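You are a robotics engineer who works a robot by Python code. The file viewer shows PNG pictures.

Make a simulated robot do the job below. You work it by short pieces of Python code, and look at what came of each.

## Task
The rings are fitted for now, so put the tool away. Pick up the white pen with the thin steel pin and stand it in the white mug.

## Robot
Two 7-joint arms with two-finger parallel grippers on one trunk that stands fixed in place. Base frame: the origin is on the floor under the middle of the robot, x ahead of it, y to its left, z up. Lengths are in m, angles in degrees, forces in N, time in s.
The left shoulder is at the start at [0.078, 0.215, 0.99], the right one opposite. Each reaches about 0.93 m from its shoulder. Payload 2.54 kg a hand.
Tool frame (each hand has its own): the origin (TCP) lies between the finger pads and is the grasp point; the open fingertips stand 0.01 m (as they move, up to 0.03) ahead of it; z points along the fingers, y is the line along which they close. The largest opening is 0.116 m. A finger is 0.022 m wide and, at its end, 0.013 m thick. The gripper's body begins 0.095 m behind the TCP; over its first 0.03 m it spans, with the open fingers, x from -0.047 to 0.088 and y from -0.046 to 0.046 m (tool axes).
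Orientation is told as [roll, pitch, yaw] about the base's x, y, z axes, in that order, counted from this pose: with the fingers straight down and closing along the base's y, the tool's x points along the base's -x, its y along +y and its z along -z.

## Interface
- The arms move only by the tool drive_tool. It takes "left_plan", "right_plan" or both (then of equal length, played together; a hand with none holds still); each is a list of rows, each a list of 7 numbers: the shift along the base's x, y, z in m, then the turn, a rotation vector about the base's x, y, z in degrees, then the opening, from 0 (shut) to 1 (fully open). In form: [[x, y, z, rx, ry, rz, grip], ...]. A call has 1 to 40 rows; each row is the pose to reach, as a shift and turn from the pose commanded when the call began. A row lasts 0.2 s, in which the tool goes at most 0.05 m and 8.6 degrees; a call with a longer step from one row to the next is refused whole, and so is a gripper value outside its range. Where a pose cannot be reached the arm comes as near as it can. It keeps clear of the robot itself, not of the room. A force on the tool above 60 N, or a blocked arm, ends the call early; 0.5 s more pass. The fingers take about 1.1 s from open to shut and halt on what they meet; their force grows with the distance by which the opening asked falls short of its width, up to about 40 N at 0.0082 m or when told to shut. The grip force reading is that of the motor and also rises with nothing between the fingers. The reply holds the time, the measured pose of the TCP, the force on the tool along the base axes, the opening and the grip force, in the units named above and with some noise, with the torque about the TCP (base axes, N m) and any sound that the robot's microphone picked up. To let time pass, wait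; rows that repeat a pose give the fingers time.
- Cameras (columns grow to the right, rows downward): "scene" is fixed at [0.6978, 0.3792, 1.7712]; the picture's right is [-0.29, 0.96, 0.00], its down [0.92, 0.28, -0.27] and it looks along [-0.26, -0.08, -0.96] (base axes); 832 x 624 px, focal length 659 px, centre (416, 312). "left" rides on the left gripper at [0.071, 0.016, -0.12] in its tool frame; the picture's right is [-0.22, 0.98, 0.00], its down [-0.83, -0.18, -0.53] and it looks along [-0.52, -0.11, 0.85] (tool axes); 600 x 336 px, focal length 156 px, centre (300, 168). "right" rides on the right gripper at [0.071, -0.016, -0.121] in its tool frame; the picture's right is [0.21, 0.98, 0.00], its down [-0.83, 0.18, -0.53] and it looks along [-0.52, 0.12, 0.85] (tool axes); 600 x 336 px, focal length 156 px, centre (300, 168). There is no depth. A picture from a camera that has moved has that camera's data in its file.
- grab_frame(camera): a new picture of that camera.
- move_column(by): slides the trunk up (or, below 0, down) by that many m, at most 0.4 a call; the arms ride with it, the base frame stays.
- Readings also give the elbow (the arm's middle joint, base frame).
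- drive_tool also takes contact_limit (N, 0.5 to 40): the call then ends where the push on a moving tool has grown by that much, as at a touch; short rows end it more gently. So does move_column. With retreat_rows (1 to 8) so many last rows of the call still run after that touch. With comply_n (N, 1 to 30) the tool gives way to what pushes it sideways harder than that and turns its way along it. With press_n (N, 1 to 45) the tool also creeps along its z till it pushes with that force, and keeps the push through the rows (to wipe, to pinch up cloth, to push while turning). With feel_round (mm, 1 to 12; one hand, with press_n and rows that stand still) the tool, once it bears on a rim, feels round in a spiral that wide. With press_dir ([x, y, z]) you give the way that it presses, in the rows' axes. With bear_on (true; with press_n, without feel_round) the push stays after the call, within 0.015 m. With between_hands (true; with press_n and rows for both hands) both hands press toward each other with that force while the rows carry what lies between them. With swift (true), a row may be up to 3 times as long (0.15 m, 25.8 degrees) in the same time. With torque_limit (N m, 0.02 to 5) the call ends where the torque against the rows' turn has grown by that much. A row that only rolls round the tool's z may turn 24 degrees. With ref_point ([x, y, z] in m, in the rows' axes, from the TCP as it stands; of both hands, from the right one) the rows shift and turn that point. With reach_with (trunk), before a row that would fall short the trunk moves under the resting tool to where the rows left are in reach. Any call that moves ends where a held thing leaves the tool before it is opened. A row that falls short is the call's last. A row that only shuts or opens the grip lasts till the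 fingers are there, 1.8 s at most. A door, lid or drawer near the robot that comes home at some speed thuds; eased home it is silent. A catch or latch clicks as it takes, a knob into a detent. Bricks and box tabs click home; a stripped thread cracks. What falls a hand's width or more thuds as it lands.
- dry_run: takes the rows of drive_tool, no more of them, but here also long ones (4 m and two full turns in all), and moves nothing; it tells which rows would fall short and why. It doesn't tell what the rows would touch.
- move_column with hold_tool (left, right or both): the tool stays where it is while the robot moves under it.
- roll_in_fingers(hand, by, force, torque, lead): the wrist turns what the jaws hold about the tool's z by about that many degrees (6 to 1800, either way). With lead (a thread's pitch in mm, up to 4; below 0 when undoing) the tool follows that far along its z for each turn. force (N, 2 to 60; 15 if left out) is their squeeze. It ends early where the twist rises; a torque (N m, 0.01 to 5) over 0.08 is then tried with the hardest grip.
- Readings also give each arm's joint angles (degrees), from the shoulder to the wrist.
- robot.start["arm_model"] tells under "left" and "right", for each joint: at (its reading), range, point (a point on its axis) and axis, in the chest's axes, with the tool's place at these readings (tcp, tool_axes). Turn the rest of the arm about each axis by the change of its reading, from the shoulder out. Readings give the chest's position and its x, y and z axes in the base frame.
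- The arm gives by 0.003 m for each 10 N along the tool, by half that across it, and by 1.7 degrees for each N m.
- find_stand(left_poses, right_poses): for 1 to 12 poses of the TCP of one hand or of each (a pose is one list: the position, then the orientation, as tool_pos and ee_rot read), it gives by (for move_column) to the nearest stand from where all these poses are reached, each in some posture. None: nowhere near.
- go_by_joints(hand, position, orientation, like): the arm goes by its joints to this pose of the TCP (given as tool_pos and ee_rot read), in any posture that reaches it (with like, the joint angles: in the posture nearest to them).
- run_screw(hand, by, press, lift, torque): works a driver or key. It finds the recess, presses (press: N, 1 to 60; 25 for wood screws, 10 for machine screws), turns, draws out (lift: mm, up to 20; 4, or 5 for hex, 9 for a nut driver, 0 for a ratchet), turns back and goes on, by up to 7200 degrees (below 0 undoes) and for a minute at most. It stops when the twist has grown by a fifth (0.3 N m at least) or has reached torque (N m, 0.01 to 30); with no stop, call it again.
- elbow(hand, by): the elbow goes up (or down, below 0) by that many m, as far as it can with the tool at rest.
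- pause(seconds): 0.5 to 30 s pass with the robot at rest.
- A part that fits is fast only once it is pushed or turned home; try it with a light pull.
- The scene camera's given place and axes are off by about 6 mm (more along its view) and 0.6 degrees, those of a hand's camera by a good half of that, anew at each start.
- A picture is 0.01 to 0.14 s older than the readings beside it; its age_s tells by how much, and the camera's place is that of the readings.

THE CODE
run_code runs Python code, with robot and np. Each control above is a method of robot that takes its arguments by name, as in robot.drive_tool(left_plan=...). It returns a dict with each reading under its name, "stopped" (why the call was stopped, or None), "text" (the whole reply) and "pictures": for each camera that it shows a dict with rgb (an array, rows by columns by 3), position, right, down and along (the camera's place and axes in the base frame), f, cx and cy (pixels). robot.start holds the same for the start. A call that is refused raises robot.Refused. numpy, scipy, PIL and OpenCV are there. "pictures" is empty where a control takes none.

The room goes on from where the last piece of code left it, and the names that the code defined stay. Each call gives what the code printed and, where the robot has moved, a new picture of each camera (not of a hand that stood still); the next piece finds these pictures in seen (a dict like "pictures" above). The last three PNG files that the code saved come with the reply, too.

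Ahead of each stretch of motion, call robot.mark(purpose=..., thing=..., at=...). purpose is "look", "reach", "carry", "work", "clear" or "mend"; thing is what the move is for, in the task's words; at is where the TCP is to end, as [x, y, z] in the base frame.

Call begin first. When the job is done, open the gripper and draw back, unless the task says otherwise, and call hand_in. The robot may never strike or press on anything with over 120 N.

Request:
begin()

```text
The code runs in /workdir/runs/start0.
time: 0.0
left_tool_pos: [0.4217, 0.5015, 1.1269]
left_ee_rot: [0.0, 0.0, 0.1]
left_ft_force: [1.0, 0.6, -0.3]
left_torque: [-0.01, -0.01, 0.0]
left_width: 0.1159
left_grip_force: 0.1
left_joint angles: [-2.8, 133.2, 15.0, 71.9, 130.2, -110.3, -3.6]
left_elbow: [0.1106, 0.4648, 1.2311]
right_tool_pos: [0.333, 0.0194, 1.1272]
right_ee_rot: [0.0, -0.1, 0.1]
right_ft_force: [-0.9, 0.4, 0.4]
right_torque: [0.02, 0.0, 0.02]
right_width: 0.1161
right_grip_force: 0.1
right_joint angles: [127.1, 14.2, -66.8, 92.3, -48.3, 115.2, -84.4]
right_elbow: [0.3483, -0.2832, 1.2035]
trunk travel left (down, up): [-0.226, 0.063]
chest position: [0.0482, 0.0007, 0.9905]
chest axes: [[1.0, 0.0004, 0.0], [-0.0004, 1.0, 0.0], [0.0, 0.0, 1.0]]
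at 0 s; pictures: scene, right, left
```

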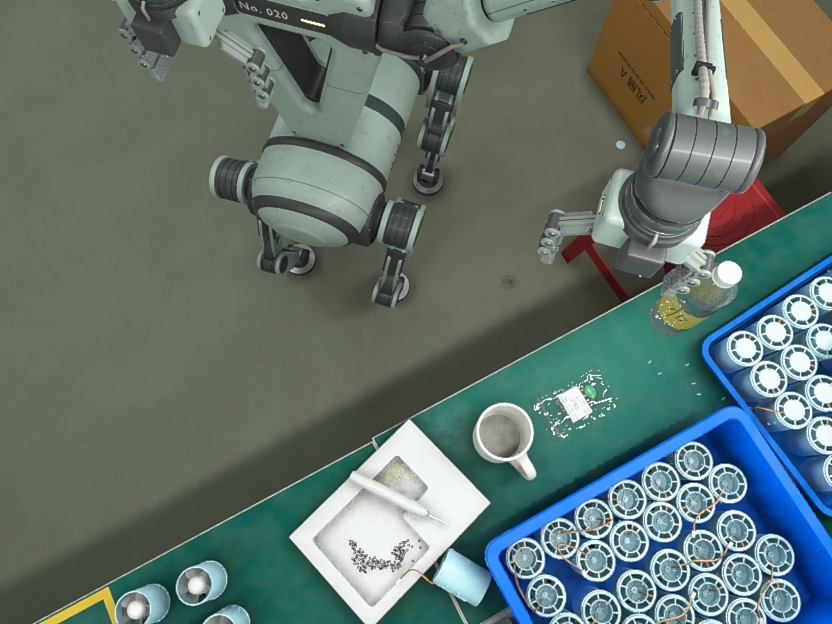

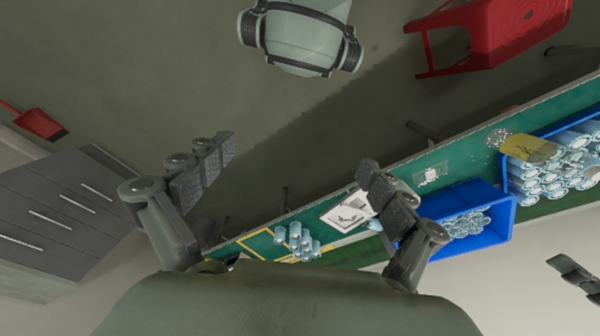

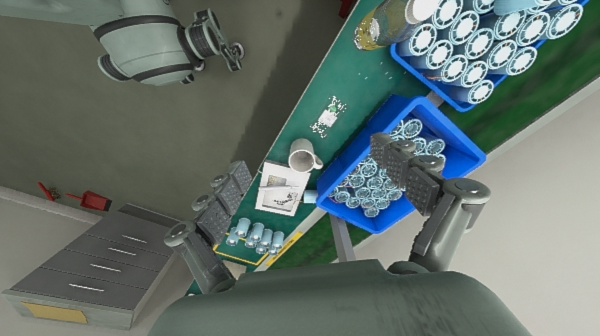

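```python
from PIL import Image
import cv2
S=robot.start
print(S.keys())
for k,p in S['pictures'].items():
    print(k,{a:(b if a!='rgb' else b.shape) for a,b in p.items()})
def crop(p,box,s,name):
    im=Image.fromarray(p['rgb']).crop(box)
    im=im.resize((im.width*s,im.height*s),Image.BICUBIC); im.save(name)
P0=S['pictures']
crop(P0['scene'],(280,390,560,624),4,'a.png')
crop(P0['left'],(240,125,340,225),9,'b.png')
crop(P0['right'],(300,160,420,250),8,'c.png')
print(S['arm_model'])
```

```text
dict_keys(['stopped', 'text', 'time', 'left_tool_pos', 'left_ee_rot', 'left_ft_force', 'left_torque', 'left_width', 'left_grip_force', 'left_joint angles', 'left_elbow', 'right_tool_pos', 'right_ee_rot', 'right_ft_force', 'right_torque', 'right_width', 'right_grip_force', 'right_joint angles', 'right_elbow', 'trunk travel left (down, up)', 'chest position', 'chest axes', 'pictures', 'arm_model'])
scene {'position': array([0.6978, 0.3792, 1.7712]), 'right': array([-0.2873,  0.9578,  0.    ]), 'down': array([ 0.9222,  0.2766, -0.2704]), 'along': array([-0.259 , -0.0777, -0.9628]), 'f': 658.8, 'cx': 416.0, 'cy': 312.0, 'age_s': 0.097, 'rgb': (624, 832, 3)}
right {'position': array([0.2624, 0.0041, 1.2466]), 'right': array([-0.2171,  0.9761,  0.001 ]), 'down': array([0.8248, 0.1829, 0.5349]), 'along': array([ 0.522 ,  0.117 , -0.8449]), 'f': 156.0, 'cx': 300.0, 'cy': 168.0, 'age_s': 0.048, 'rgb': (336, 600, 3)}
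left {'position': array([0.3515, 0.5158, 1.2481]), 'right': array([2.124e-01, 9.772e-01, 1.000e-04]), 'down': array([ 0.8262, -0.1797,  0.5341]), 'along': array([ 0.5219, -0.1134, -0.8454]), 'f': 156.0, 'cx': 300.0, 'cy': 168.0, 'age_s': 0.021, 'rgb': (336, 600, 3)}
{'left': {'at': [-2.78, 133.16, 14.96, 71.87, 130.2, -110.27, -3.56], 'range': [[-66.0, 170.0], [-23.0, 147.0], [-147.0, 147.0], [2.0, 144.0], [-164.0, 164.0], [-115.0, 115.0], [-172.0, 172.0]], 'point': [[0.03, 0.1506, 0.0], [0.03, 0.215, 0.0], [0.0335, 0.2916, 0.0717], [0.0611, 0.4668, 0.242], [0.1575, 0.4882, 0.2918], [0.3739, 0.5018, 0.372], [0.374, 0.5018, 0.317]], 'axis': [[0.0, -1.0, 0.0], [0.9988, 0.0, -0.0485], [-0.0332, -0.7294, -0.6832], [0.2237, 0.6608, -0.7164], [-0.936, -0.0591, -0.3469], [0.063, -0.998, 0.0], [-0.0005, -0.0001, 1.0]], 'slides': [False, False, False, False, False, False, False], 'tcp': [0.374, 0.5018, 0.137], 'tool_axes': [[-1.0, -0.001, -0.0005], [-0.001, 1.0, 0.0001], [0.0005, 0.0001, -1.0]]}, 'right': {'at': [127.11, 14.15, -66.76, 92.35, -48.28, 115.17, -84.37], 'range': [[-66.0, 170.0], [-23.0, 147.0], [-147.0, 147.0], [2.0, 144.0], [-164.0, 164.0], [-115.0, 115.0], [-172.0, 172.0]], 'point': [[0.03, -0.1506, 0.0], [0.03, -0.215, 0.0], [0.1112, -0.2407, 0.0614], [0.2995, -0.2828, 0.2138], [0.305, -0.189, 0.2722], [0.2841, 0.0192, 0.3706], [0.2841, 0.0192, 0.3156]], 'axis': [[0.0, -1.0, 0.0], [0.6034, 0.0, -0.7975], [0.7733, -0.2445, 0.585], [-0.6313, -0.3826, 0.6746], [-0.0905, 0.9002, 0.4259], [-0.995, -0.0995, -0.0012], [0.0011, 0.0007, -1.0]], 'slides': [False, False, False, False, False, False, False], 'tcp': [0.2843, 0.0193, 0.1356], 'tool_axes': [[-1.0, -0.0015, -0.0011], [-0.0015, 1.0, 0.0007], [0.0011, 0.0007, -1.0]]}}
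at 0 s; pictures: a.png, b.png, c.png
```

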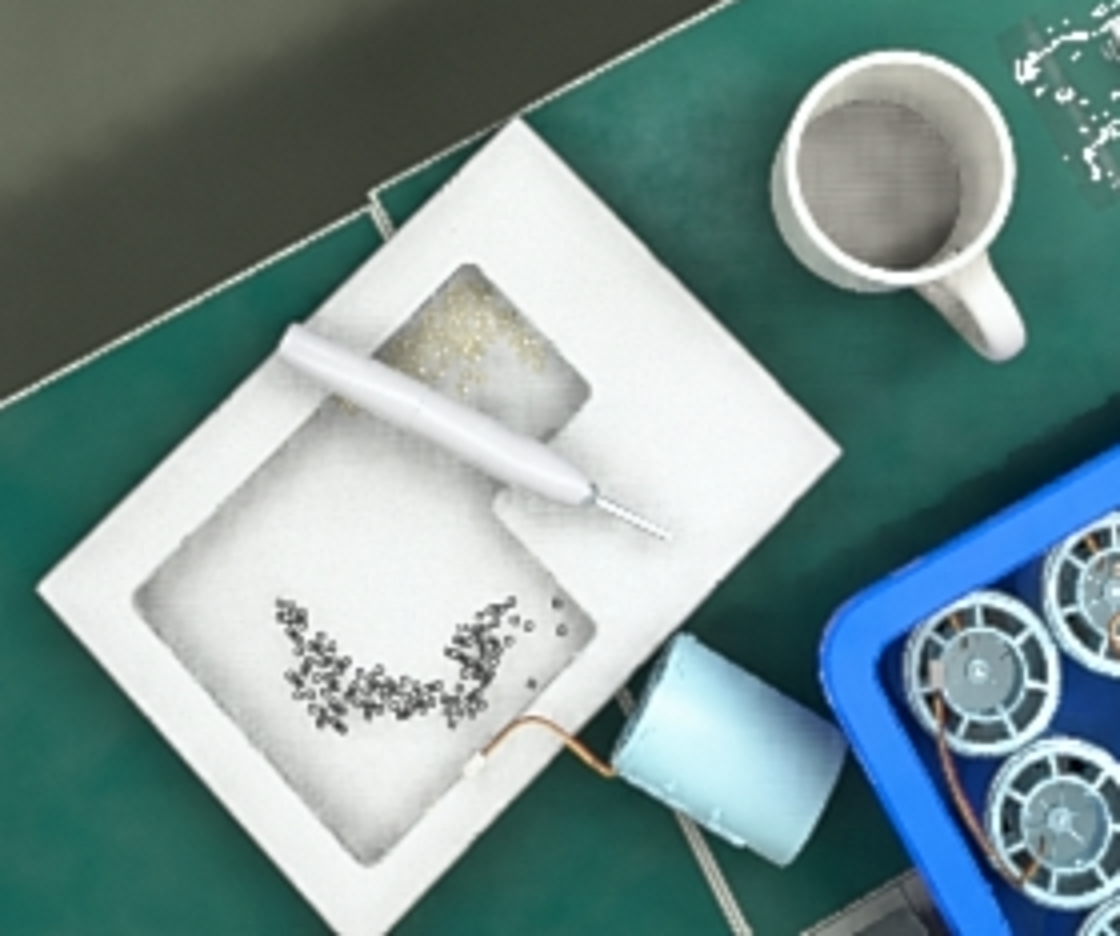

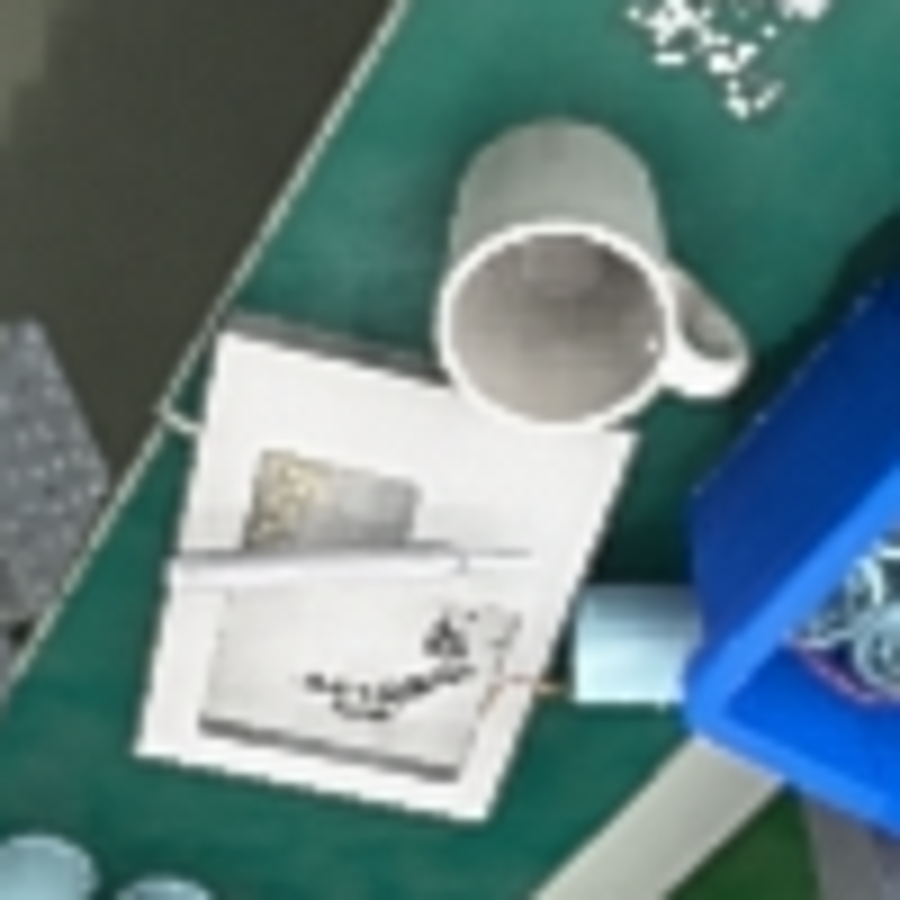

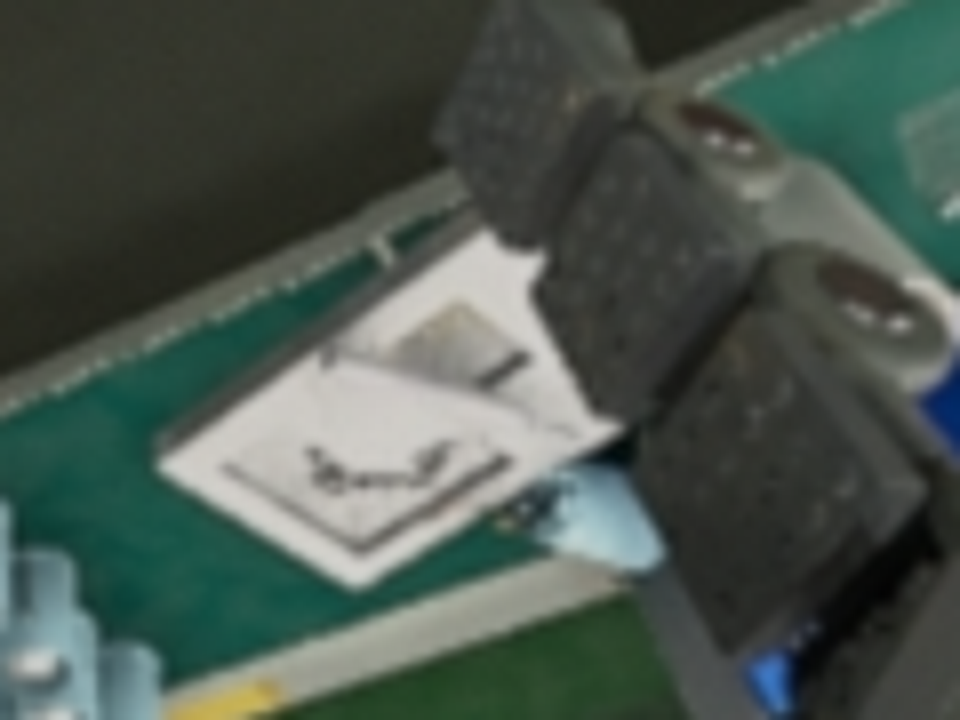

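```python
def ray(p,u,v):
    d=p['along']+p['right']*(u-p['cx'])/p['f']+p['down']*(v-p['cy'])/p['f']
    return np.array(p['position']),d/np.linalg.norm(d)
def tri(obs):
    A=np.zeros((3,3));b=np.zeros(3);R=[]
    for p,u,v in obs:
        o,d=ray(p,u,v);M=np.eye(3)-np.outer(d,d);A+=M;b+=M@o;R.append((o,M))
    x=np.linalg.solve(A,b)
    return x.round(4),[round(float(np.linalg.norm(M@(x-o))),4) for o,M in R]
def onz(p,u,v,z):
    o,d=ray(p,u,v);return (o+d*(z-o[2])/d[2]).round(4)
def proj(p,x):
    r=np.array(x)-p['position'];z=r@p['along']
    return np.array([p['cx']+p['f']*(r@p['right'])/z,p['cy']+p['f']*(r@p['down'])/z])
sc=lambda x,y:(P0['scene'],280+x/4,390+y/4)
lf=lambda x,y:(P0['left'],240+x/9,125+y/9)
rt=lambda x,y:(P0['right'],300+x/8,160+y/8)
print('cornerA',tri([sc(517,117),lf(220,333),rt(483,230)]))
print('cornerB',tri([sc(843,452),lf(638,435)]))
print('cornerC',tri([sc(37,590),lf(135,752),rt(158,465)]))
print('cornerD',tri([lf(485,822),rt(355,590)]))
print('pen back',tri([sc(286,340),lf(170,572),rt(325,355)]))
print('pen nose',tri([sc(592,495),lf(462,556)]))
print('pin tip',tri([sc(670,538),lf(530,553),rt(578,436)]))
print('mug rim',tri([sc(900,166),lf(557,326)]))
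print('table notch',tri([sc(370,195),lf(160,410),rt(378,243)]))
```

```text
cornerA (array([0.5973, 0.3319, 0.7665]), [0.0071, 0.0007, 0.0076])
cornerB (array([0.6747, 0.486 , 0.7747]), [0.0004, 0.0004])
cornerC (array([0.8048, 0.2185, 0.7693]), [0.002, 0.0032, 0.0027])
cornerD (array([0.8914, 0.3702, 0.7677]), [0.0025, 0.0025])
pen back (array([0.6965, 0.2775, 0.776 ]), [0.0025, 0.0042, 0.0034])
pen nose (array([0.7151, 0.4026, 0.7821]), [0.0003, 0.0003])
pin tip (array([0.7212, 0.4321, 0.7778]), [0.0014, 0.0019, 0.0015])
mug rim (array([0.5783, 0.4724, 0.845 ]), [0.0001, 0.0001])
table notch (array([0.6353, 0.2895, 0.7492]), [0.0014, 0.0012, 0.001])
at 0 s; pictures: none, as the robot has not moved
```

```python
from scipy.spatial.transform import Rotation as Rot, Slerp
print('bottle cap',tri([(P0['scene'],728,273),(P0['left'],425,5)]))
print('bottle base',onz(P0['scene'],673,315,0.75))
print('bin corner',tri([(P0['scene'],488,546),(P0['left'],317,205)]), tri([(P0['scene'],738,408),(P0['left'],425,97),(P0['right'],517,198)]))
R0=np.diag([-1.,1,-1])
def Rof(rpy): return Rot.from_euler('xyz',rpy,degrees=True).as_matrix()@R0
def rpy(R): return Rot.from_matrix(R@R0.T).as_euler('xyz',degrees=True)
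b=onz(*sc(286,340),0.779);t=onz(*sc(670,538),0.779);print(b,t,np.linalg.norm(t-b))
d=(t-b)/np.linalg.norm(t-b);up=np.array([0,0,1.])
def graspR(d,th,sg=1):
    th=np.radians(th);z=d*np.cos(th)-up*np.sin(th);x=sg*(d*np.sin(th)+up*np.cos(th));return np.c_[x,np.cross(z,x),z]
def row(p,R,p0,R0_,g): return list(map(float,np.r_[p-p0,Rot.from_matrix(R@R0_.T).as_rotvec(degrees=True),g]))
p0=np.array(S['left_tool_pos']);Rs=Rof(S['left_ee_rot'])
mug=np.array([0.578,0.472,0.845])
for sg in (1,-1):
  for yaw in (30,60):
    Rg=graspR(d,55,sg);c=b+0.052*d;pg=c-0.023*Rg[:,2]
    Q=Rot.from_euler('z',yaw,degrees=True).as_matrix()@Rot.from_rotvec(np.cross(d,-up)*np.pi/2).as_matrix()
    Rr=Q@Rg;pr=np.r_[mug[:2],0.866]-0.023*Rr[:,2]
    rows=[row(pg-0.08*Rg[:,2],Rg,p0,Rs,.4),row(pg,Rg,p0,Rs,.4),row(pg+0.08*up,Rg,p0,Rs,.4),row(pr+0.12*up,Rr,p0,Rs,.4),row(pr,Rr,p0,Rs,.4)]
    r=robot.dry_run(left_plan=rows);print(sg,yaw,rpy(Rg).round(),rpy(Rr).round(),'wrist',(pr-0.235*Rr[:,2]).round(3),r)
```

```text
bottle cap (array([0.3184, 0.6828, 0.9735]), [0.0007, 0.0007])
bottle base [0.3092 0.694  0.75  ]
bin corner (array([0.7296, 0.4875, 0.8804]), [0.003, 0.003]) (array([0.458 , 0.7705, 0.8715]), [0.0044, 0.0049, 0.0035])
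[0.6952 0.2799 0.779 ] [0.7212 0.4334 0.779 ] 0.1556863834765263
1 30 [   0.   35. -100.] [  0. -55. -70.] wrist [0.504 0.67  1.014] {'stopped': None, 'text': 'left hand would fall short: row 1, 2, 3, 4 (row 1: joint 1, 2 at its end (1 is at the shoulder); short by 0.084 m and 20.0 degrees; another posture of the arm reaches the last pose; with reach_with the robot looks for a place from which the rows are in reach)', 'left hand would fall short': 'row 1, 2, 3, 4 (row 1: joint 1, 2 at its end (1 is at the shoulder); short by 0.084 m and 20.0 degrees; another posture of the arm reaches the last pose; with reach_with the robot looks for a place from which the rows are in reach)', 'pictures': {}}
1 60 [   0.   35. -100.] [  0. -55. -40.] wrist [0.415 0.607 1.014] {'stopped': None, 'text': 'left hand would fall short: row 1, 2, 3, 4 (row 1: joint 1, 2 at its end (1 is at the shoulder); short by 0.084 m and 20.0 degrees; another posture of the arm reaches the last pose; with reach_with the robot looks for a place from which the rows are in reach)', 'left hand would fall short': 'row 1, 2, 3, 4 (row 1: joint 1, 2 at its end (1 is at the shoulder); short by 0.084 m and 20.0 degrees; another posture of the arm reaches the last pose; with reach_with the robot looks for a place from which the rows are in reach)', 'pictures': {}}
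-1 30 [ -0. -35.  80.] [ -0.  55. 110.] wrist [0.504 0.67  1.014] {'stopped': None, 'text': 'left hand would fall short: row 1, 2, 3, 4 (row 1: joint 1, 2 at its end (1 is at the shoulder); short by 0.055 m and 11.0 degrees; another posture of the arm reaches the last pose; with reach_with the robot looks for a place from which the rows are in reach)', 'left hand would fall short': 'row 1, 2, 3, 4 (row 1: joint 1, 2 at its end (1 is at the shoulder); short by 0.055 m and 11.0 degrees; another posture of the arm reaches the last pose; with reach_with the robot looks for a place from which the rows are in reach)', 'pictures': {}}
-1 60 [ -0. -35.  80.] [  0.  55. 140.] wrist [0.415 0.607 1.014] {'stopped': None, 'text': 'left hand would fall short: row 1, 2, 3, 4 (row 1: joint 1, 2 at its end (1 is at the shoulder); short by 0.055 m and 11.0 degrees; another posture of the arm reaches the last pose; with reach_with the robot looks for a place from which the rows are in reach)', 'left hand would fall short': 'row 1, 2, 3, 4 (row 1: joint 1, 2 at its end (1 is at the shoulder); short by 0.055 m and 11.0 degrees; another posture of the arm reaches the last pose; with reach_with the robot looks for a place from which the rows are in reach)', 'pictures': {}}
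at 0 s; pictures: scene
```

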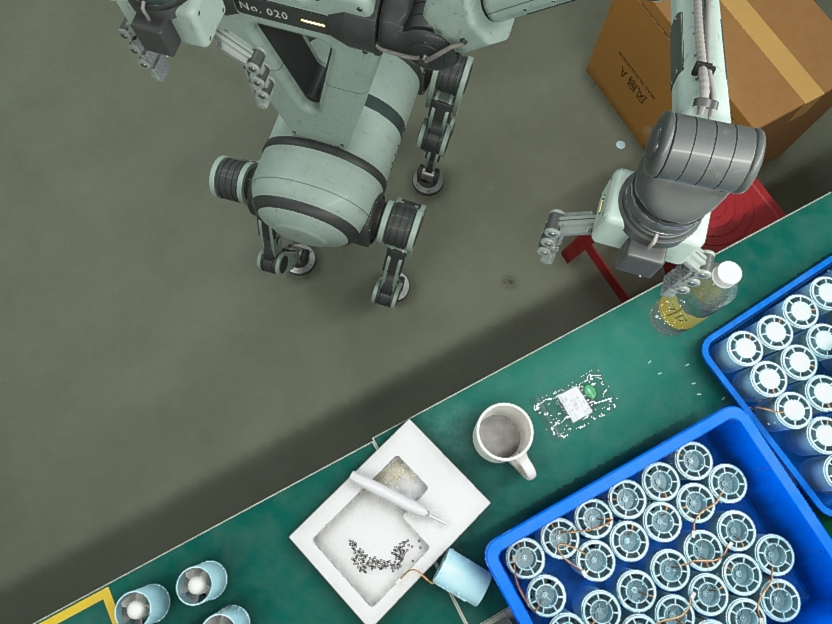

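```python
from scipy.optimize import least_squares
M=S['arm_model']['left'];q0=np.array(M['at']);lo,hi=np.array(M['range']).T
chest=np.array(S['chest position'])
def fk(q,chest=chest):
    R=np.eye(3);t=np.zeros(3);pts=[]
    for i in range(7):
        p=np.array(M['point'][i]);a=np.array(M['axis'][i]);a=a/np.linalg.norm(a)
        pts.append(R@p+t+chest)
        Ri=cv2.Rodrigues(a*np.radians(q[i]-q0[i]))[0]
        t=t+R@(p-Ri@p);R=R@Ri
    return R@np.array(M['tcp'])+t+chest,R@np.array(M['tool_axes']).T,np.array(pts)
def ik(p,R,qi,w=1e-4):
    def f(q):
        a,B,_=fk(q);return np.r_[(a-p)*5,Rot.from_matrix(B@R.T).as_rotvec(),w*(q-qi)]
    r=least_squares(f,np.clip(qi,lo+2.1,hi-2.1),bounds=(lo+2,hi-2),x_scale=50);return r.x,np.linalg.norm(r.fun[:6])
rng=np.random.default_rng(0)
np.set_printoptions(suppress=True,linewidth=160)
for sg in (1,-1):
    Rg=graspR(d,55,sg);pg=c-0.023*Rg[:,2]
    Q=Rot.from_euler('z',60,degrees=True).as_matrix()@Rot.from_rotvec(np.cross(d,-up)*np.pi/2).as_matrix()
    Rr=Q@Rg;pr=np.r_[mug[:2],0.866]-0.023*Rr[:,2]
    for nm,(p,R) in dict(pre=(pg-0.08*Rg[:,2],Rg),rel=(pr,Rr)).items():
        print(sg,nm)
        out=[]
        for k in range(12):
            q,e=ik(p,R,q0 if k==0 else rng.uniform(lo,hi))
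            if e<0.01: out.append((np.abs(q-q0).sum(),q))
        for s_,q in sorted(out,key=lambda a:a[0]): print('  ',q.round(),fk(q)[2][3].round(2),round(s_))
```

```text
1 pre
   [  64.  -16.   11.   66.  -59. -113. -124.] [0.39 0.13 0.86] 538
   [  66.  -21.   21.   66.  -69. -108. -126.] [0.39 0.1  0.87] 559
   [  94.   25.  -86.   66. -121.  113.  113.] [0.4  0.35 1.02] 903
   [ 122.   12. -145.   66.  -71.   83.  116.] [0.38 0.28 1.16] 927
1 rel
   [ -5.  77.  22.  90. 116. -67. -47.] [0.09 0.56 0.92] 184
   [ 14.  61.  23.  90.  96. -84. -42.] [0.14 0.53 0.84] 213
   [  30.   41.   33.   90.   74. -107.  -44.] [0.22 0.45 0.78] 261
   [108.   7. 103.  90. 114. 113.  52.] [0.41 0.27 1.09] 638
   [117.  10. 112.  90. 102. 103.  48.] [0.39 0.29 1.14] 652
   [ 15.  60.  23.  90. -84.  85. 138.] [0.14 0.52 0.83] 667
   [ 91.  93. -87.  90. -48.  56. 125.] [0.08 0.57 0.99] 726
   [ 123.   94. -117.   90.  -50.   58.  126.] [0.08 0.57 0.98] 794
-1 pre
   [  94.   25.  -86.   66.   59. -113.  113.] [0.4  0.35 1.02] 503
   [  94.   25.  -86.   66.   59. -113.  113.] [0.4  0.35 1.02] 503
   [  94.   25.  -86.   66.   59. -113.  113.] [0.4  0.35 1.02] 503
   [  94.   25.  -86.   66. -121.  113.  -67.] [0.4  0.35 1.02] 851
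-1 rel
   [  6. 107. -20.  90. 162. -46. 106.] [0.09 0.55 1.09] 293
   [ 19.  55.  25.  90.  90. -91. 138.] [0.16 0.51 0.81] 330
   [  35.   36.   37.   90.   66. -113.  134.] [0.25 0.43 0.77] 378
   [ 71.  94. -69.  90. 134. -55. 124.] [0.08 0.57 1.  ] 401
   [ 73.  94. -71.  90. 134. -55. 124.] [0.08 0.57 1.  ] 406
   [ 91.  93. -87.  90. 132. -56. 125.] [0.08 0.57 0.99] 438
   [-10. 123. -24.  90.  17.  46. -99.] [0.13 0.51 1.17] 439
   [ -23.  139.  -33.   90. -132.  -56.   60.] [0.19 0.45 1.22] 473
   [ -16.  131.  -28.   90. -148.  -50.   71.] [0.15 0.49 1.2 ] 490
   [ 126.   14.  120.   90.   92.   93. -133.] [0.36 0.32 1.18] 742
   [ 155.   38.  145.   90.   53.   59. -122.] [0.21 0.44 1.23] 766
at 0 s; pictures: none, as the robot has not moved
```

```python
TH=55
Rg=graspR(d,TH,1);pg=c-0.023*Rg[:,2];pre=pg-0.11*Rg[:,2]
print(pre,rpy(Rg))
for qi in ([105,20,-110,66,80,-100,-67],[115,18,-125,66,90,-95,-67]):
    q1,e=ik(pre,Rg,np.array(qi,float));print(q1.round(1),e)
    for s in np.linspace(0,1,11):
        a,B,pts=fk(q0+(q1-q0)*s);u=(pre-p0)/np.linalg.norm(pre-p0)
        print(round(s,1),'tcp',a.round(3),'off',np.linalg.norm(np.cross(a-p0,u)).round(3),'z',B[:,2].round(2),'elb',pts[3].round(2),'wr',pts[5].round(2))
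    q,e=ik(pg,Rg,q1);print('grasp',q.round(),e)
```

```text
[0.69114424 0.25595539 0.88794722] [  0.          35.         -99.61357787]
[ 108.9   21.4 -109.5   64.7   80.4 -104.   -62.9] 3.2053551459041103e-06
0.0 tcp [0.422 0.503 1.128] off 0.001 z [ 0.  0. -1.] elb [0.11 0.47 1.23] wr [0.42 0.5  1.36]
0.1 tcp [0.379 0.586 1.069] off 0.102 z [ 0.04 -0.12 -0.99] elb [0.07 0.51 1.18] wr [0.37 0.61 1.3 ]
0.2 tcp [0.358 0.63  0.984] off 0.2 z [ 0.04 -0.24 -0.97] elb [0.06 0.54 1.11] wr [0.35 0.69 1.21]
0.3 tcp [0.366 0.632 0.891] off 0.275 z [ 0.01 -0.36 -0.93] elb [0.07 0.56 1.04] wr [0.36 0.72 1.11]
0.4 tcp [0.4   0.599 0.81 ] off 0.315 z [-0.06 -0.43 -0.9 ] elb [0.1  0.57 0.99] wr [0.41 0.7  1.02]
0.5 tcp [0.451 0.541 0.754] off 0.318 z [-0.16 -0.44 -0.88] elb [0.16 0.55 0.95] wr [0.49 0.64 0.96]
0.6 tcp [0.507 0.47  0.728] off 0.29 z [-0.24 -0.37 -0.9 ] elb [0.22 0.53 0.93] wr [0.56 0.56 0.94]
0.7 tcp [0.561 0.4   0.73 ] off 0.239 z [-0.28 -0.21 -0.94] elb [0.29 0.49 0.94] wr [0.63 0.45 0.95]
0.8 tcp [0.61  0.34  0.758] off 0.173 z [-0.24  0.03 -0.97] elb [0.34 0.44 0.98] wr [0.67 0.33 0.99]
0.9 tcp [0.654 0.292 0.81 ] off 0.094 z [-0.11  0.3  -0.95] elb [0.38 0.39 1.03] wr [0.68 0.22 1.03]
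1.0 tcp [0.691 0.256 0.888] off 0.0 z [ 0.1   0.57 -0.82] elb [0.4  0.33 1.09] wr [0.67 0.12 1.08]
grasp [ 102.   27. -113.   66.   76.  -95.  -63.] 7.93941658970482e-06
[ 115.9   18.1 -123.7   64.7   92.2  -96.5  -62.4] 2.997183075862387e-06
0.0 tcp [0.422 0.503 1.128] off 0.001 z [ 0.  0. -1.] elb [0.11 0.47 1.23] wr [0.42 0.5  1.36]
0.1 tcp [0.38  0.587 1.065] off 0.107 z [ 0.05 -0.14 -0.99] elb [0.07 0.51 1.18] wr [0.37 0.62 1.3 ]
0.2 tcp [0.361 0.627 0.973] off 0.206 z [ 0.06 -0.29 -0.96] elb [0.05 0.55 1.11] wr [0.35 0.69 1.2 ]
0.3 tcp [0.375 0.621 0.876] off 0.279 z [ 0.03 -0.42 -0.91] elb [0.07 0.56 1.04] wr [0.37 0.72 1.09]
0.4 tcp [0.414 0.577 0.794] off 0.313 z [-0.04 -0.5  -0.86] elb [0.11 0.56 0.98] wr [0.42 0.69 1.  ]
0.5 tcp [0.467 0.508 0.741] off 0.308 z [-0.15 -0.51 -0.85] elb [0.17 0.55 0.94] wr [0.5  0.63 0.94]
0.6 tcp [0.521 0.43  0.719] off 0.275 z [-0.24 -0.43 -0.87] elb [0.24 0.52 0.94] wr [0.58 0.53 0.92]
0.7 tcp [0.57  0.359 0.723] off 0.225 z [-0.29 -0.26 -0.92] elb [0.3  0.48 0.95] wr [0.64 0.42 0.94]
0.8 tcp [0.614 0.304 0.751] off 0.164 z [-0.25 -0.01 -0.97] elb [0.35 0.43 1.  ] wr [0.67 0.31 0.98]
0.9 tcp [0.654 0.271 0.804] off 0.092 z [-0.11  0.28 -0.95] elb [0.38 0.37 1.06] wr [0.68 0.21 1.03]
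1.0 tcp [0.691 0.256 0.888] off 0.0 z [ 0.1   0.57 -0.82] elb [0.39 0.31 1.13] wr [0.67 0.12 1.08]
grasp [ 109.   24. -128.   66.   87.  -87.  -62.] 8.257423642129151e-06
at 0 s; pictures: none, as the robot has not moved
```

```python
n=np.cross(d,up)  # about +x
def GR(th,lean,sg): return Rot.from_rotvec(-d*np.radians(lean)).as_matrix()@graspR(d,th,sg)
print(GR(90,15,1)[:,2])
pR=np.array(S['right_tool_pos']);RsR=Rof(S['right_ee_rot'])
for hand,pp,RR in (('right',pR,RsR),('left',p0,Rs)):
  for th in ((35,45,55) if hand=='right' else (55,65,75,115,130)):
    for lean in (0,10,20):
        Rg=GR(th,lean,1);cc=c if th<90 else b+0.085*d;pg=cc-0.023*Rg[:,2]
        rows=[row(pg-0.04*Rg[:,2]+0.04*up,Rg,pp,RR,.4),row(pg,Rg,pp,RR,.4)]
        r=robot.dry_run(**{hand+'_plan':rows});print(hand,th,lean,r['text'][:230])
```

```text
[ 0.25518432 -0.0432234  -0.96592583]
right 35 0 every row is in reach
right 35 10 every row is in reach
right 35 20 every row is in reach
right 45 0 right hand would fall short: row 2 (row 2: joint 2 at its end (1 is at the shoulder); short by 0.025 m and 0.0 degrees; no clear posture reaches the last pose from here; it does with the tool turned by [18.0, -18.0, -15.0] degrees
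right 45 10 every row is in reach
right 45 20 every row is in reach
right 55 0 right hand would fall short: row 1, 2 (row 1: joint 2 at its end (1 is at the shoulder); short by 0.037 m and 7.0 degrees; no clear posture reaches the last pose from here; it does with the tool turned by [18.0, -21.0, -12.0] degr
right 55 10 right hand would fall short: row 2 (row 2: joint 2 at its end (1 is at the shoulder); short by 0.036 m and 0.0 degrees; no clear posture reaches the last pose from here; it does with the tool turned by [20.0, -21.0, -8.0] degrees 
right 55 20 every row is in reach
left 55 0 left hand would fall short: row 1, 2 (row 1: joint 1, 2 at its end (1 is at the shoulder); short by 0.072 m and 17.0 degrees; another posture of the arm reaches the last pose; with reach_with the robot looks for a place from which
left 55 10 left hand would fall short: row 1, 2 (row 1: joint 1, 2 at its end (1 is at the shoulder); short by 0.022 m and 5.0 degrees; another posture of the arm reaches the last pose; with reach_with the robot looks for a place from which 
left 55 20 every row is in reach
left 65 0 left hand would fall short: row 1, 2 (row 1: joint 1, 2 at its end (1 is at the shoulder); short by 0.045 m and 10.0 degrees; another posture of the arm reaches the last pose; with reach_with the robot looks for a place from which
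left 65 10 every row is in reach
left 65 20 every row is in reach
left 75 0 left hand would fall short: row 1, 2 (row 1: joint 1, 2 at its end (1 is at the shoulder); short by 0.025 m and 6.0 degrees; another posture of the arm reaches the last pose; with reach_with the robot looks for a place from which 
left 75 10 every row is in reach
left 75 20 every row is in reach
left 115 0 left hand would fall short: row 1, 2 (row 1: joint 1, 2 at its end (1 is at the shoulder); short by 0.045 m and 11.0 degrees; no clear posture reaches the last pose from here; it does with the tool turned by [9.0, -11.0, 4.0] degr
left 115 10 left hand would fall short: row 2 (row 2: joint 1, 2, 5 at its end (1 is at the shoulder); short by 0.049 m and 0.0 degrees; another posture of the arm reaches the last pose; with reach_with the robot looks for a place from which 
left 115 20 every row is in reach
left 130 0 left hand would fall short: row 1, 2 (row 1: joint 1, 5 at its end (1 is at the shoulder); short by 0.077 m and 20.0 degrees; no clear posture reaches the last pose from here; it does with the tool turned by [18.0, -20.0, 14.0] de
left 130 10 left hand would fall short: row 1, 2 (row 1: joint 1, 5 at its end (1 is at the shoulder); short by 0.048 m and 13.0 degrees; no clear posture reaches the last pose from here; it does with the tool turned by [8.0, -10.0, 9.0] degr
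left 130 20 left hand would fall short: row 1, 2 (row 1: joint 1, 5 at its end (1 is at the shoulder); short by 0.025 m and 7.0 degrees; another posture of the arm reaches the last pose; with reach_with the robot looks for a place from which
at 0 s; pictures: scene
```

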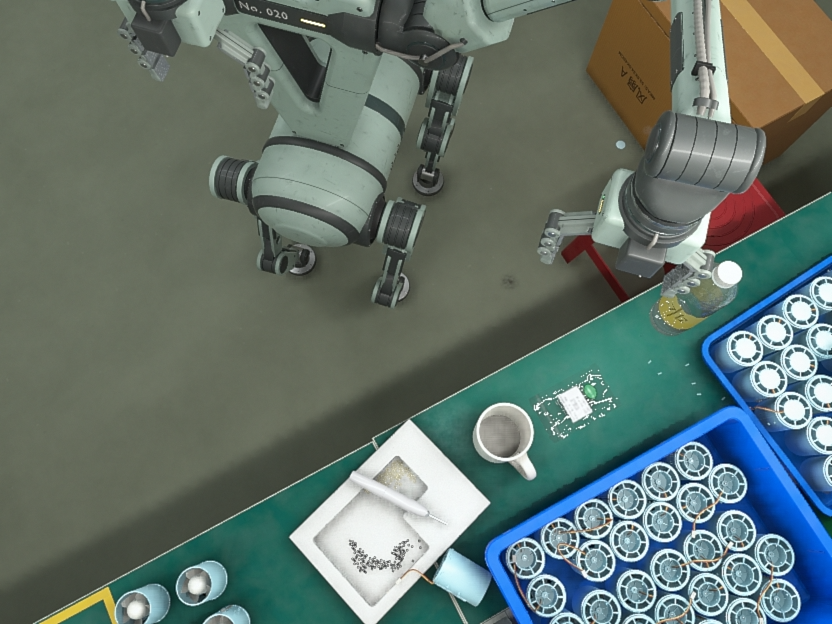

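```python
def relR(Rg,d,az):
    # pen direction d -> down, tool z heading az (deg)
    Q=Rot.from_rotvec(np.cross(d,-up)/np.linalg.norm(np.cross(d,-up))*np.arccos(-d@up)).as_matrix();R=Q@Rg
    a=np.degrees(np.arctan2(R[1,2],R[0,2]));return Rot.from_euler('z',az-a,degrees=True).as_matrix()@R
for th in (60,65,70):
    for lean in (8,11,14,17):
        Rg=GR(th,lean,1);pg=c-0.023*Rg[:,2]
        q,e=ik(pg,Rg,np.array([-60,143,-20,55,150,-80,-90.]))
        Rr=relR(Rg,d,-15);pr=np.r_[mug[:2],0.866]-0.023*Rr[:,2]
        rows=[row(pg-0.08*Rg[:,2],Rg,p0,Rs,.4),row(pg,Rg,p0,Rs,.4),row(pg+[-.02,0,0.07],Rg,p0,Rs,.4),row(pr+0.12*up,Rr,p0,Rs,.4),row(pr,Rr,p0,Rs,.4)]
        r=robot.dry_run(left_plan=rows);print(th,lean,q.round(),round(e,3),r['text'][:150])
fr=[robot.grab_frame(camera='scene')['pictures']['scene'] for i in range(6)]
A=dict(fr[0]);A['rgb']=np.mean([f['rgb'] for f in fr],0).astype(np.uint8)
B=dict(A);B['rgb']=np.clip((A['rgb'].astype(float)-130)*2,0,255).astype(np.uint8)
crop(B,(340,445,460,540),9,'a.png')
```

```text
60 8 [-64. 145.  51.  82.  84. -75. -54.] 0.115 left hand would fall short: row 1, 2, 3 (row 1: joint 1, 2 at its end (1 is at the shoulder); short by 0.02 m and 5.0 degrees; another posture of the 
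60 11 [-64. 145.  50.  83.  83. -74. -51.] 0.084 left hand would fall short: row 2 (row 2: joint 1, 2 at its end (1 is at the shoulder); short by 0.038 m and 0.0 degrees; another posture of the arm r
60 14 [-64. 145.  50.  84.  81. -73. -48.] 0.054 every row is in reach
60 17 [-64. 145.  50.  85.  79. -73. -45.] 0.025 every row is in reach
65 8 [-64. 145.  51.  79.  89. -74. -58.] 0.078 left hand would fall short: row 2 (row 2: joint 1, 2 at its end (1 is at the shoulder); short by 0.029 m and 0.0 degrees; another posture of the arm r
65 11 [-64. 145.  50.  80.  88. -73. -55.] 0.044 every row is in reach
65 14 [-64. 145.  50.  81.  86. -72. -52.] 0.012 every row is in reach
65 17 [-62. 145.  47.  84.  85. -69. -49.] 0.0 every row is in reach
70 8 [-64. 145.  50.  76.  95. -72. -62.] 0.046 every row is in reach
70 11 [-64. 145.  50.  77.  93. -71. -60.] 0.01 every row is in reach
70 14 [-62. 145.  46.  80.  93. -67. -57.] 0.0 every row is in reach
70 17 [-59. 145.  42.  83.  93. -62. -53.] 0.0 every row is in reach
at 0 s; pictures: scene, a.png
```

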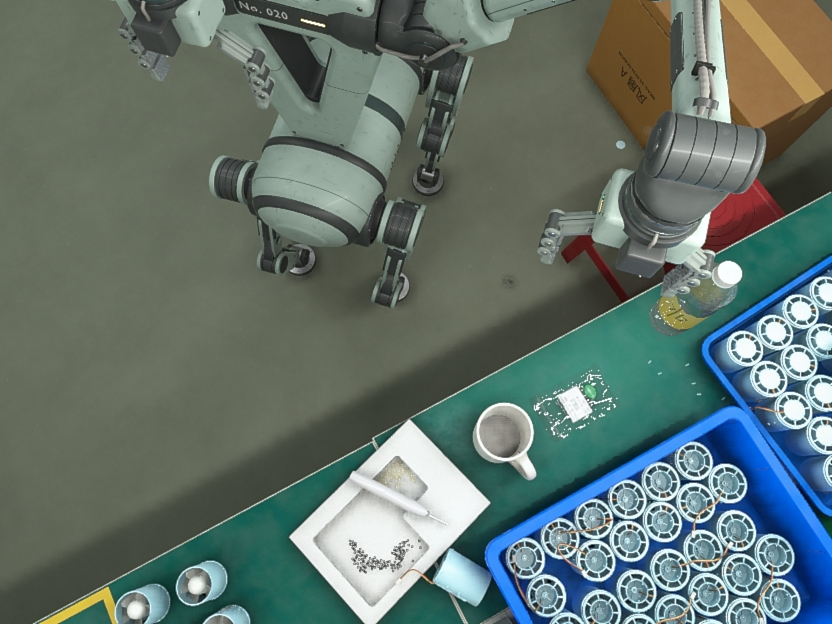

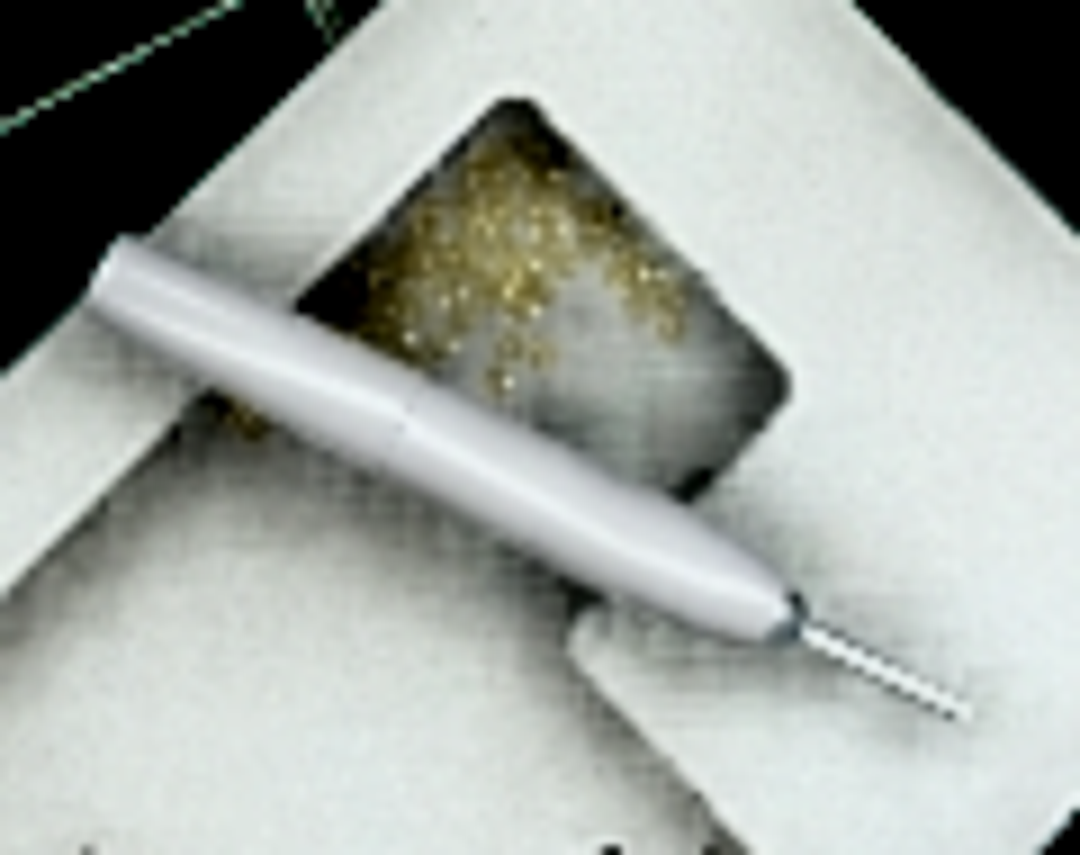

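```python
def ease(s): return s*s*(3-2*s)
cmd=dict(p=p0.copy(),R=Rs.copy(),g=1.0)
def line(p,R,g,N):
    sl=Slerp([0,1],Rot.from_matrix([cmd['R'],R]));rows=[]
    for k in range(1,N+1):
        s=ease(k/N);rows.append(row(cmd['p']+(p-cmd['p'])*s,sl(s).as_matrix(),cmd['p'],cmd['R'],cmd['g']+(g-cmd['g'])*s))
    return rows
def show(r): print({k:v for k,v in r.items() if k not in('pictures','text') and not k.startswith('right')})
Rg=GR(70,13,1);c=b+0.055*d;pg=c-0.023*Rg[:,2];pre=pg-0.06*Rg[:,2]
rows=line(pre,Rg,0.33,20)
t_=robot.dry_run(left_plan=rows)['text'];print(t_)
if 'every row' in t_:
    robot.mark(purpose='reach',thing='white pen with the thin steel pin',at=pre.tolist())
    r=robot.drive_tool(left_plan=rows);cmd.update(p=pre.copy(),R=Rg.copy(),g=0.33);show(r)
```

```text
every row is in reach
{'stopped': None, 'time': 4.4, 'left_tool_pos': [0.6821, 0.3071, 0.8556], 'left_ee_rot': [13.7, 19.7, -95.0], 'left_ft_force': [0.4, 0.8, -0.6], 'left_torque': [-0.02, 0.0, 0.03], 'left_width': 0.039, 'left_grip_force': 0.0, 'left_joint angles': [-55.2, 146.3, 46.3, 81.1, 98.0, -72.6, -58.6], 'left_elbow': [0.3325, 0.398, 1.1516], "left joints allow a turn about the tool's z of": [110.0, -230.0], 'trunk travel left (down, up)': [-0.226, 0.063], 'chest position': [0.0482, 0.0006, 0.9902], 'chest axes': [[1.0, 0.0, 0.0], [0.0, 1.0, 0.0001], [0.0, -0.0001, 1.0]]}
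at 4 s; pictures: scene, left
```

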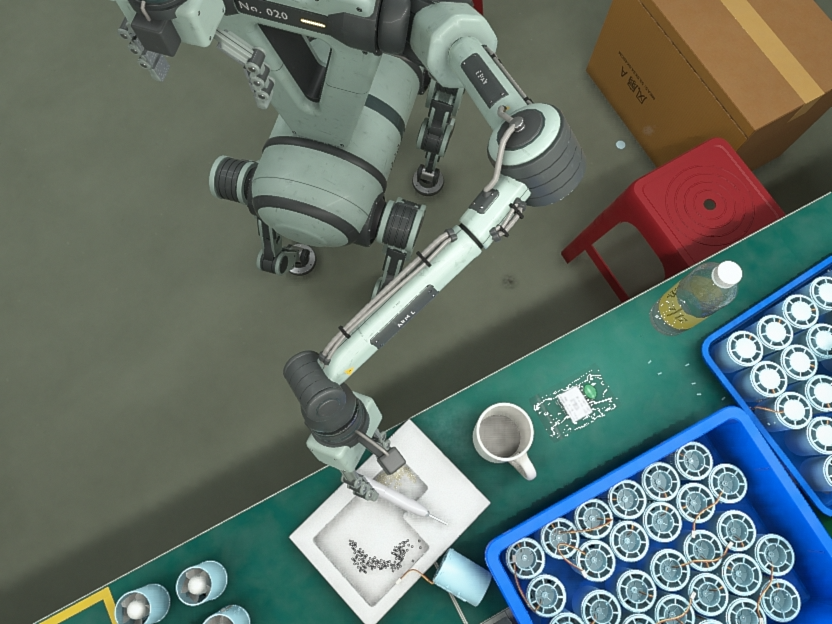

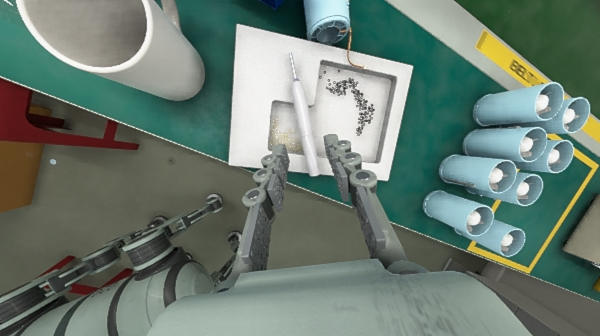

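```python
def avg(cam,N=6):
    fr=[robot.grab_frame(camera=cam)['pictures'][cam] for i in range(N)]
    A=dict(fr[0]);A['rgb']=np.mean([f['rgb'] for f in fr],0).astype(np.uint8)
    for k in('position','right','down','along'):A[k]=np.mean([f[k] for f in fr],0)
    return A
L1=avg('left');S1=avg('scene')
crop(L1,(220,15,420,215),6,'a.png')
crop(L1,(255,110,365,200),10,'b.png')
crop(S1,(300,410,460,540),7,'c.png')
print({k:v for k,v in L1.items() if k!='rgb'})
print('pen',proj(L1,b),proj(L1,t),proj(L1,c))
for zt in (0.01,0.02,0.03):
    print(zt,[((proj(L1,pre+Rg@np.array([x,y,zt]))-[255,110])*10).round() for y in(-.0195,.0195) for x in (.011,-.011)])
```

```text
{'position': array([0.6715, 0.3359, 0.9931]), 'right': array([ 0.9209, -0.3616,  0.1453]), 'down': array([-0.3834, -0.9076,  0.1708]), 'along': array([ 0.0702, -0.213 , -0.9745]), 'f': 156.0, 'cx': 300.0, 'cy': 168.0, 'age_s': 0.038}
pen [307.69792711 171.62969667] [283.20994844  50.51670926] [299.86423539 132.88571461]
0.01 [array([218., 428.]), array([282., 619.]), array([630., 345.]), array([665., 548.])]
0.02 [array([230., 382.]), array([290., 567.]), array([620., 302.]), array([654., 498.])]
0.03 [array([242., 342.]), array([298., 520.]), array([611., 265.]), array([644., 453.])]
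at 4 s; pictures: a.png, b.png, c.png
```

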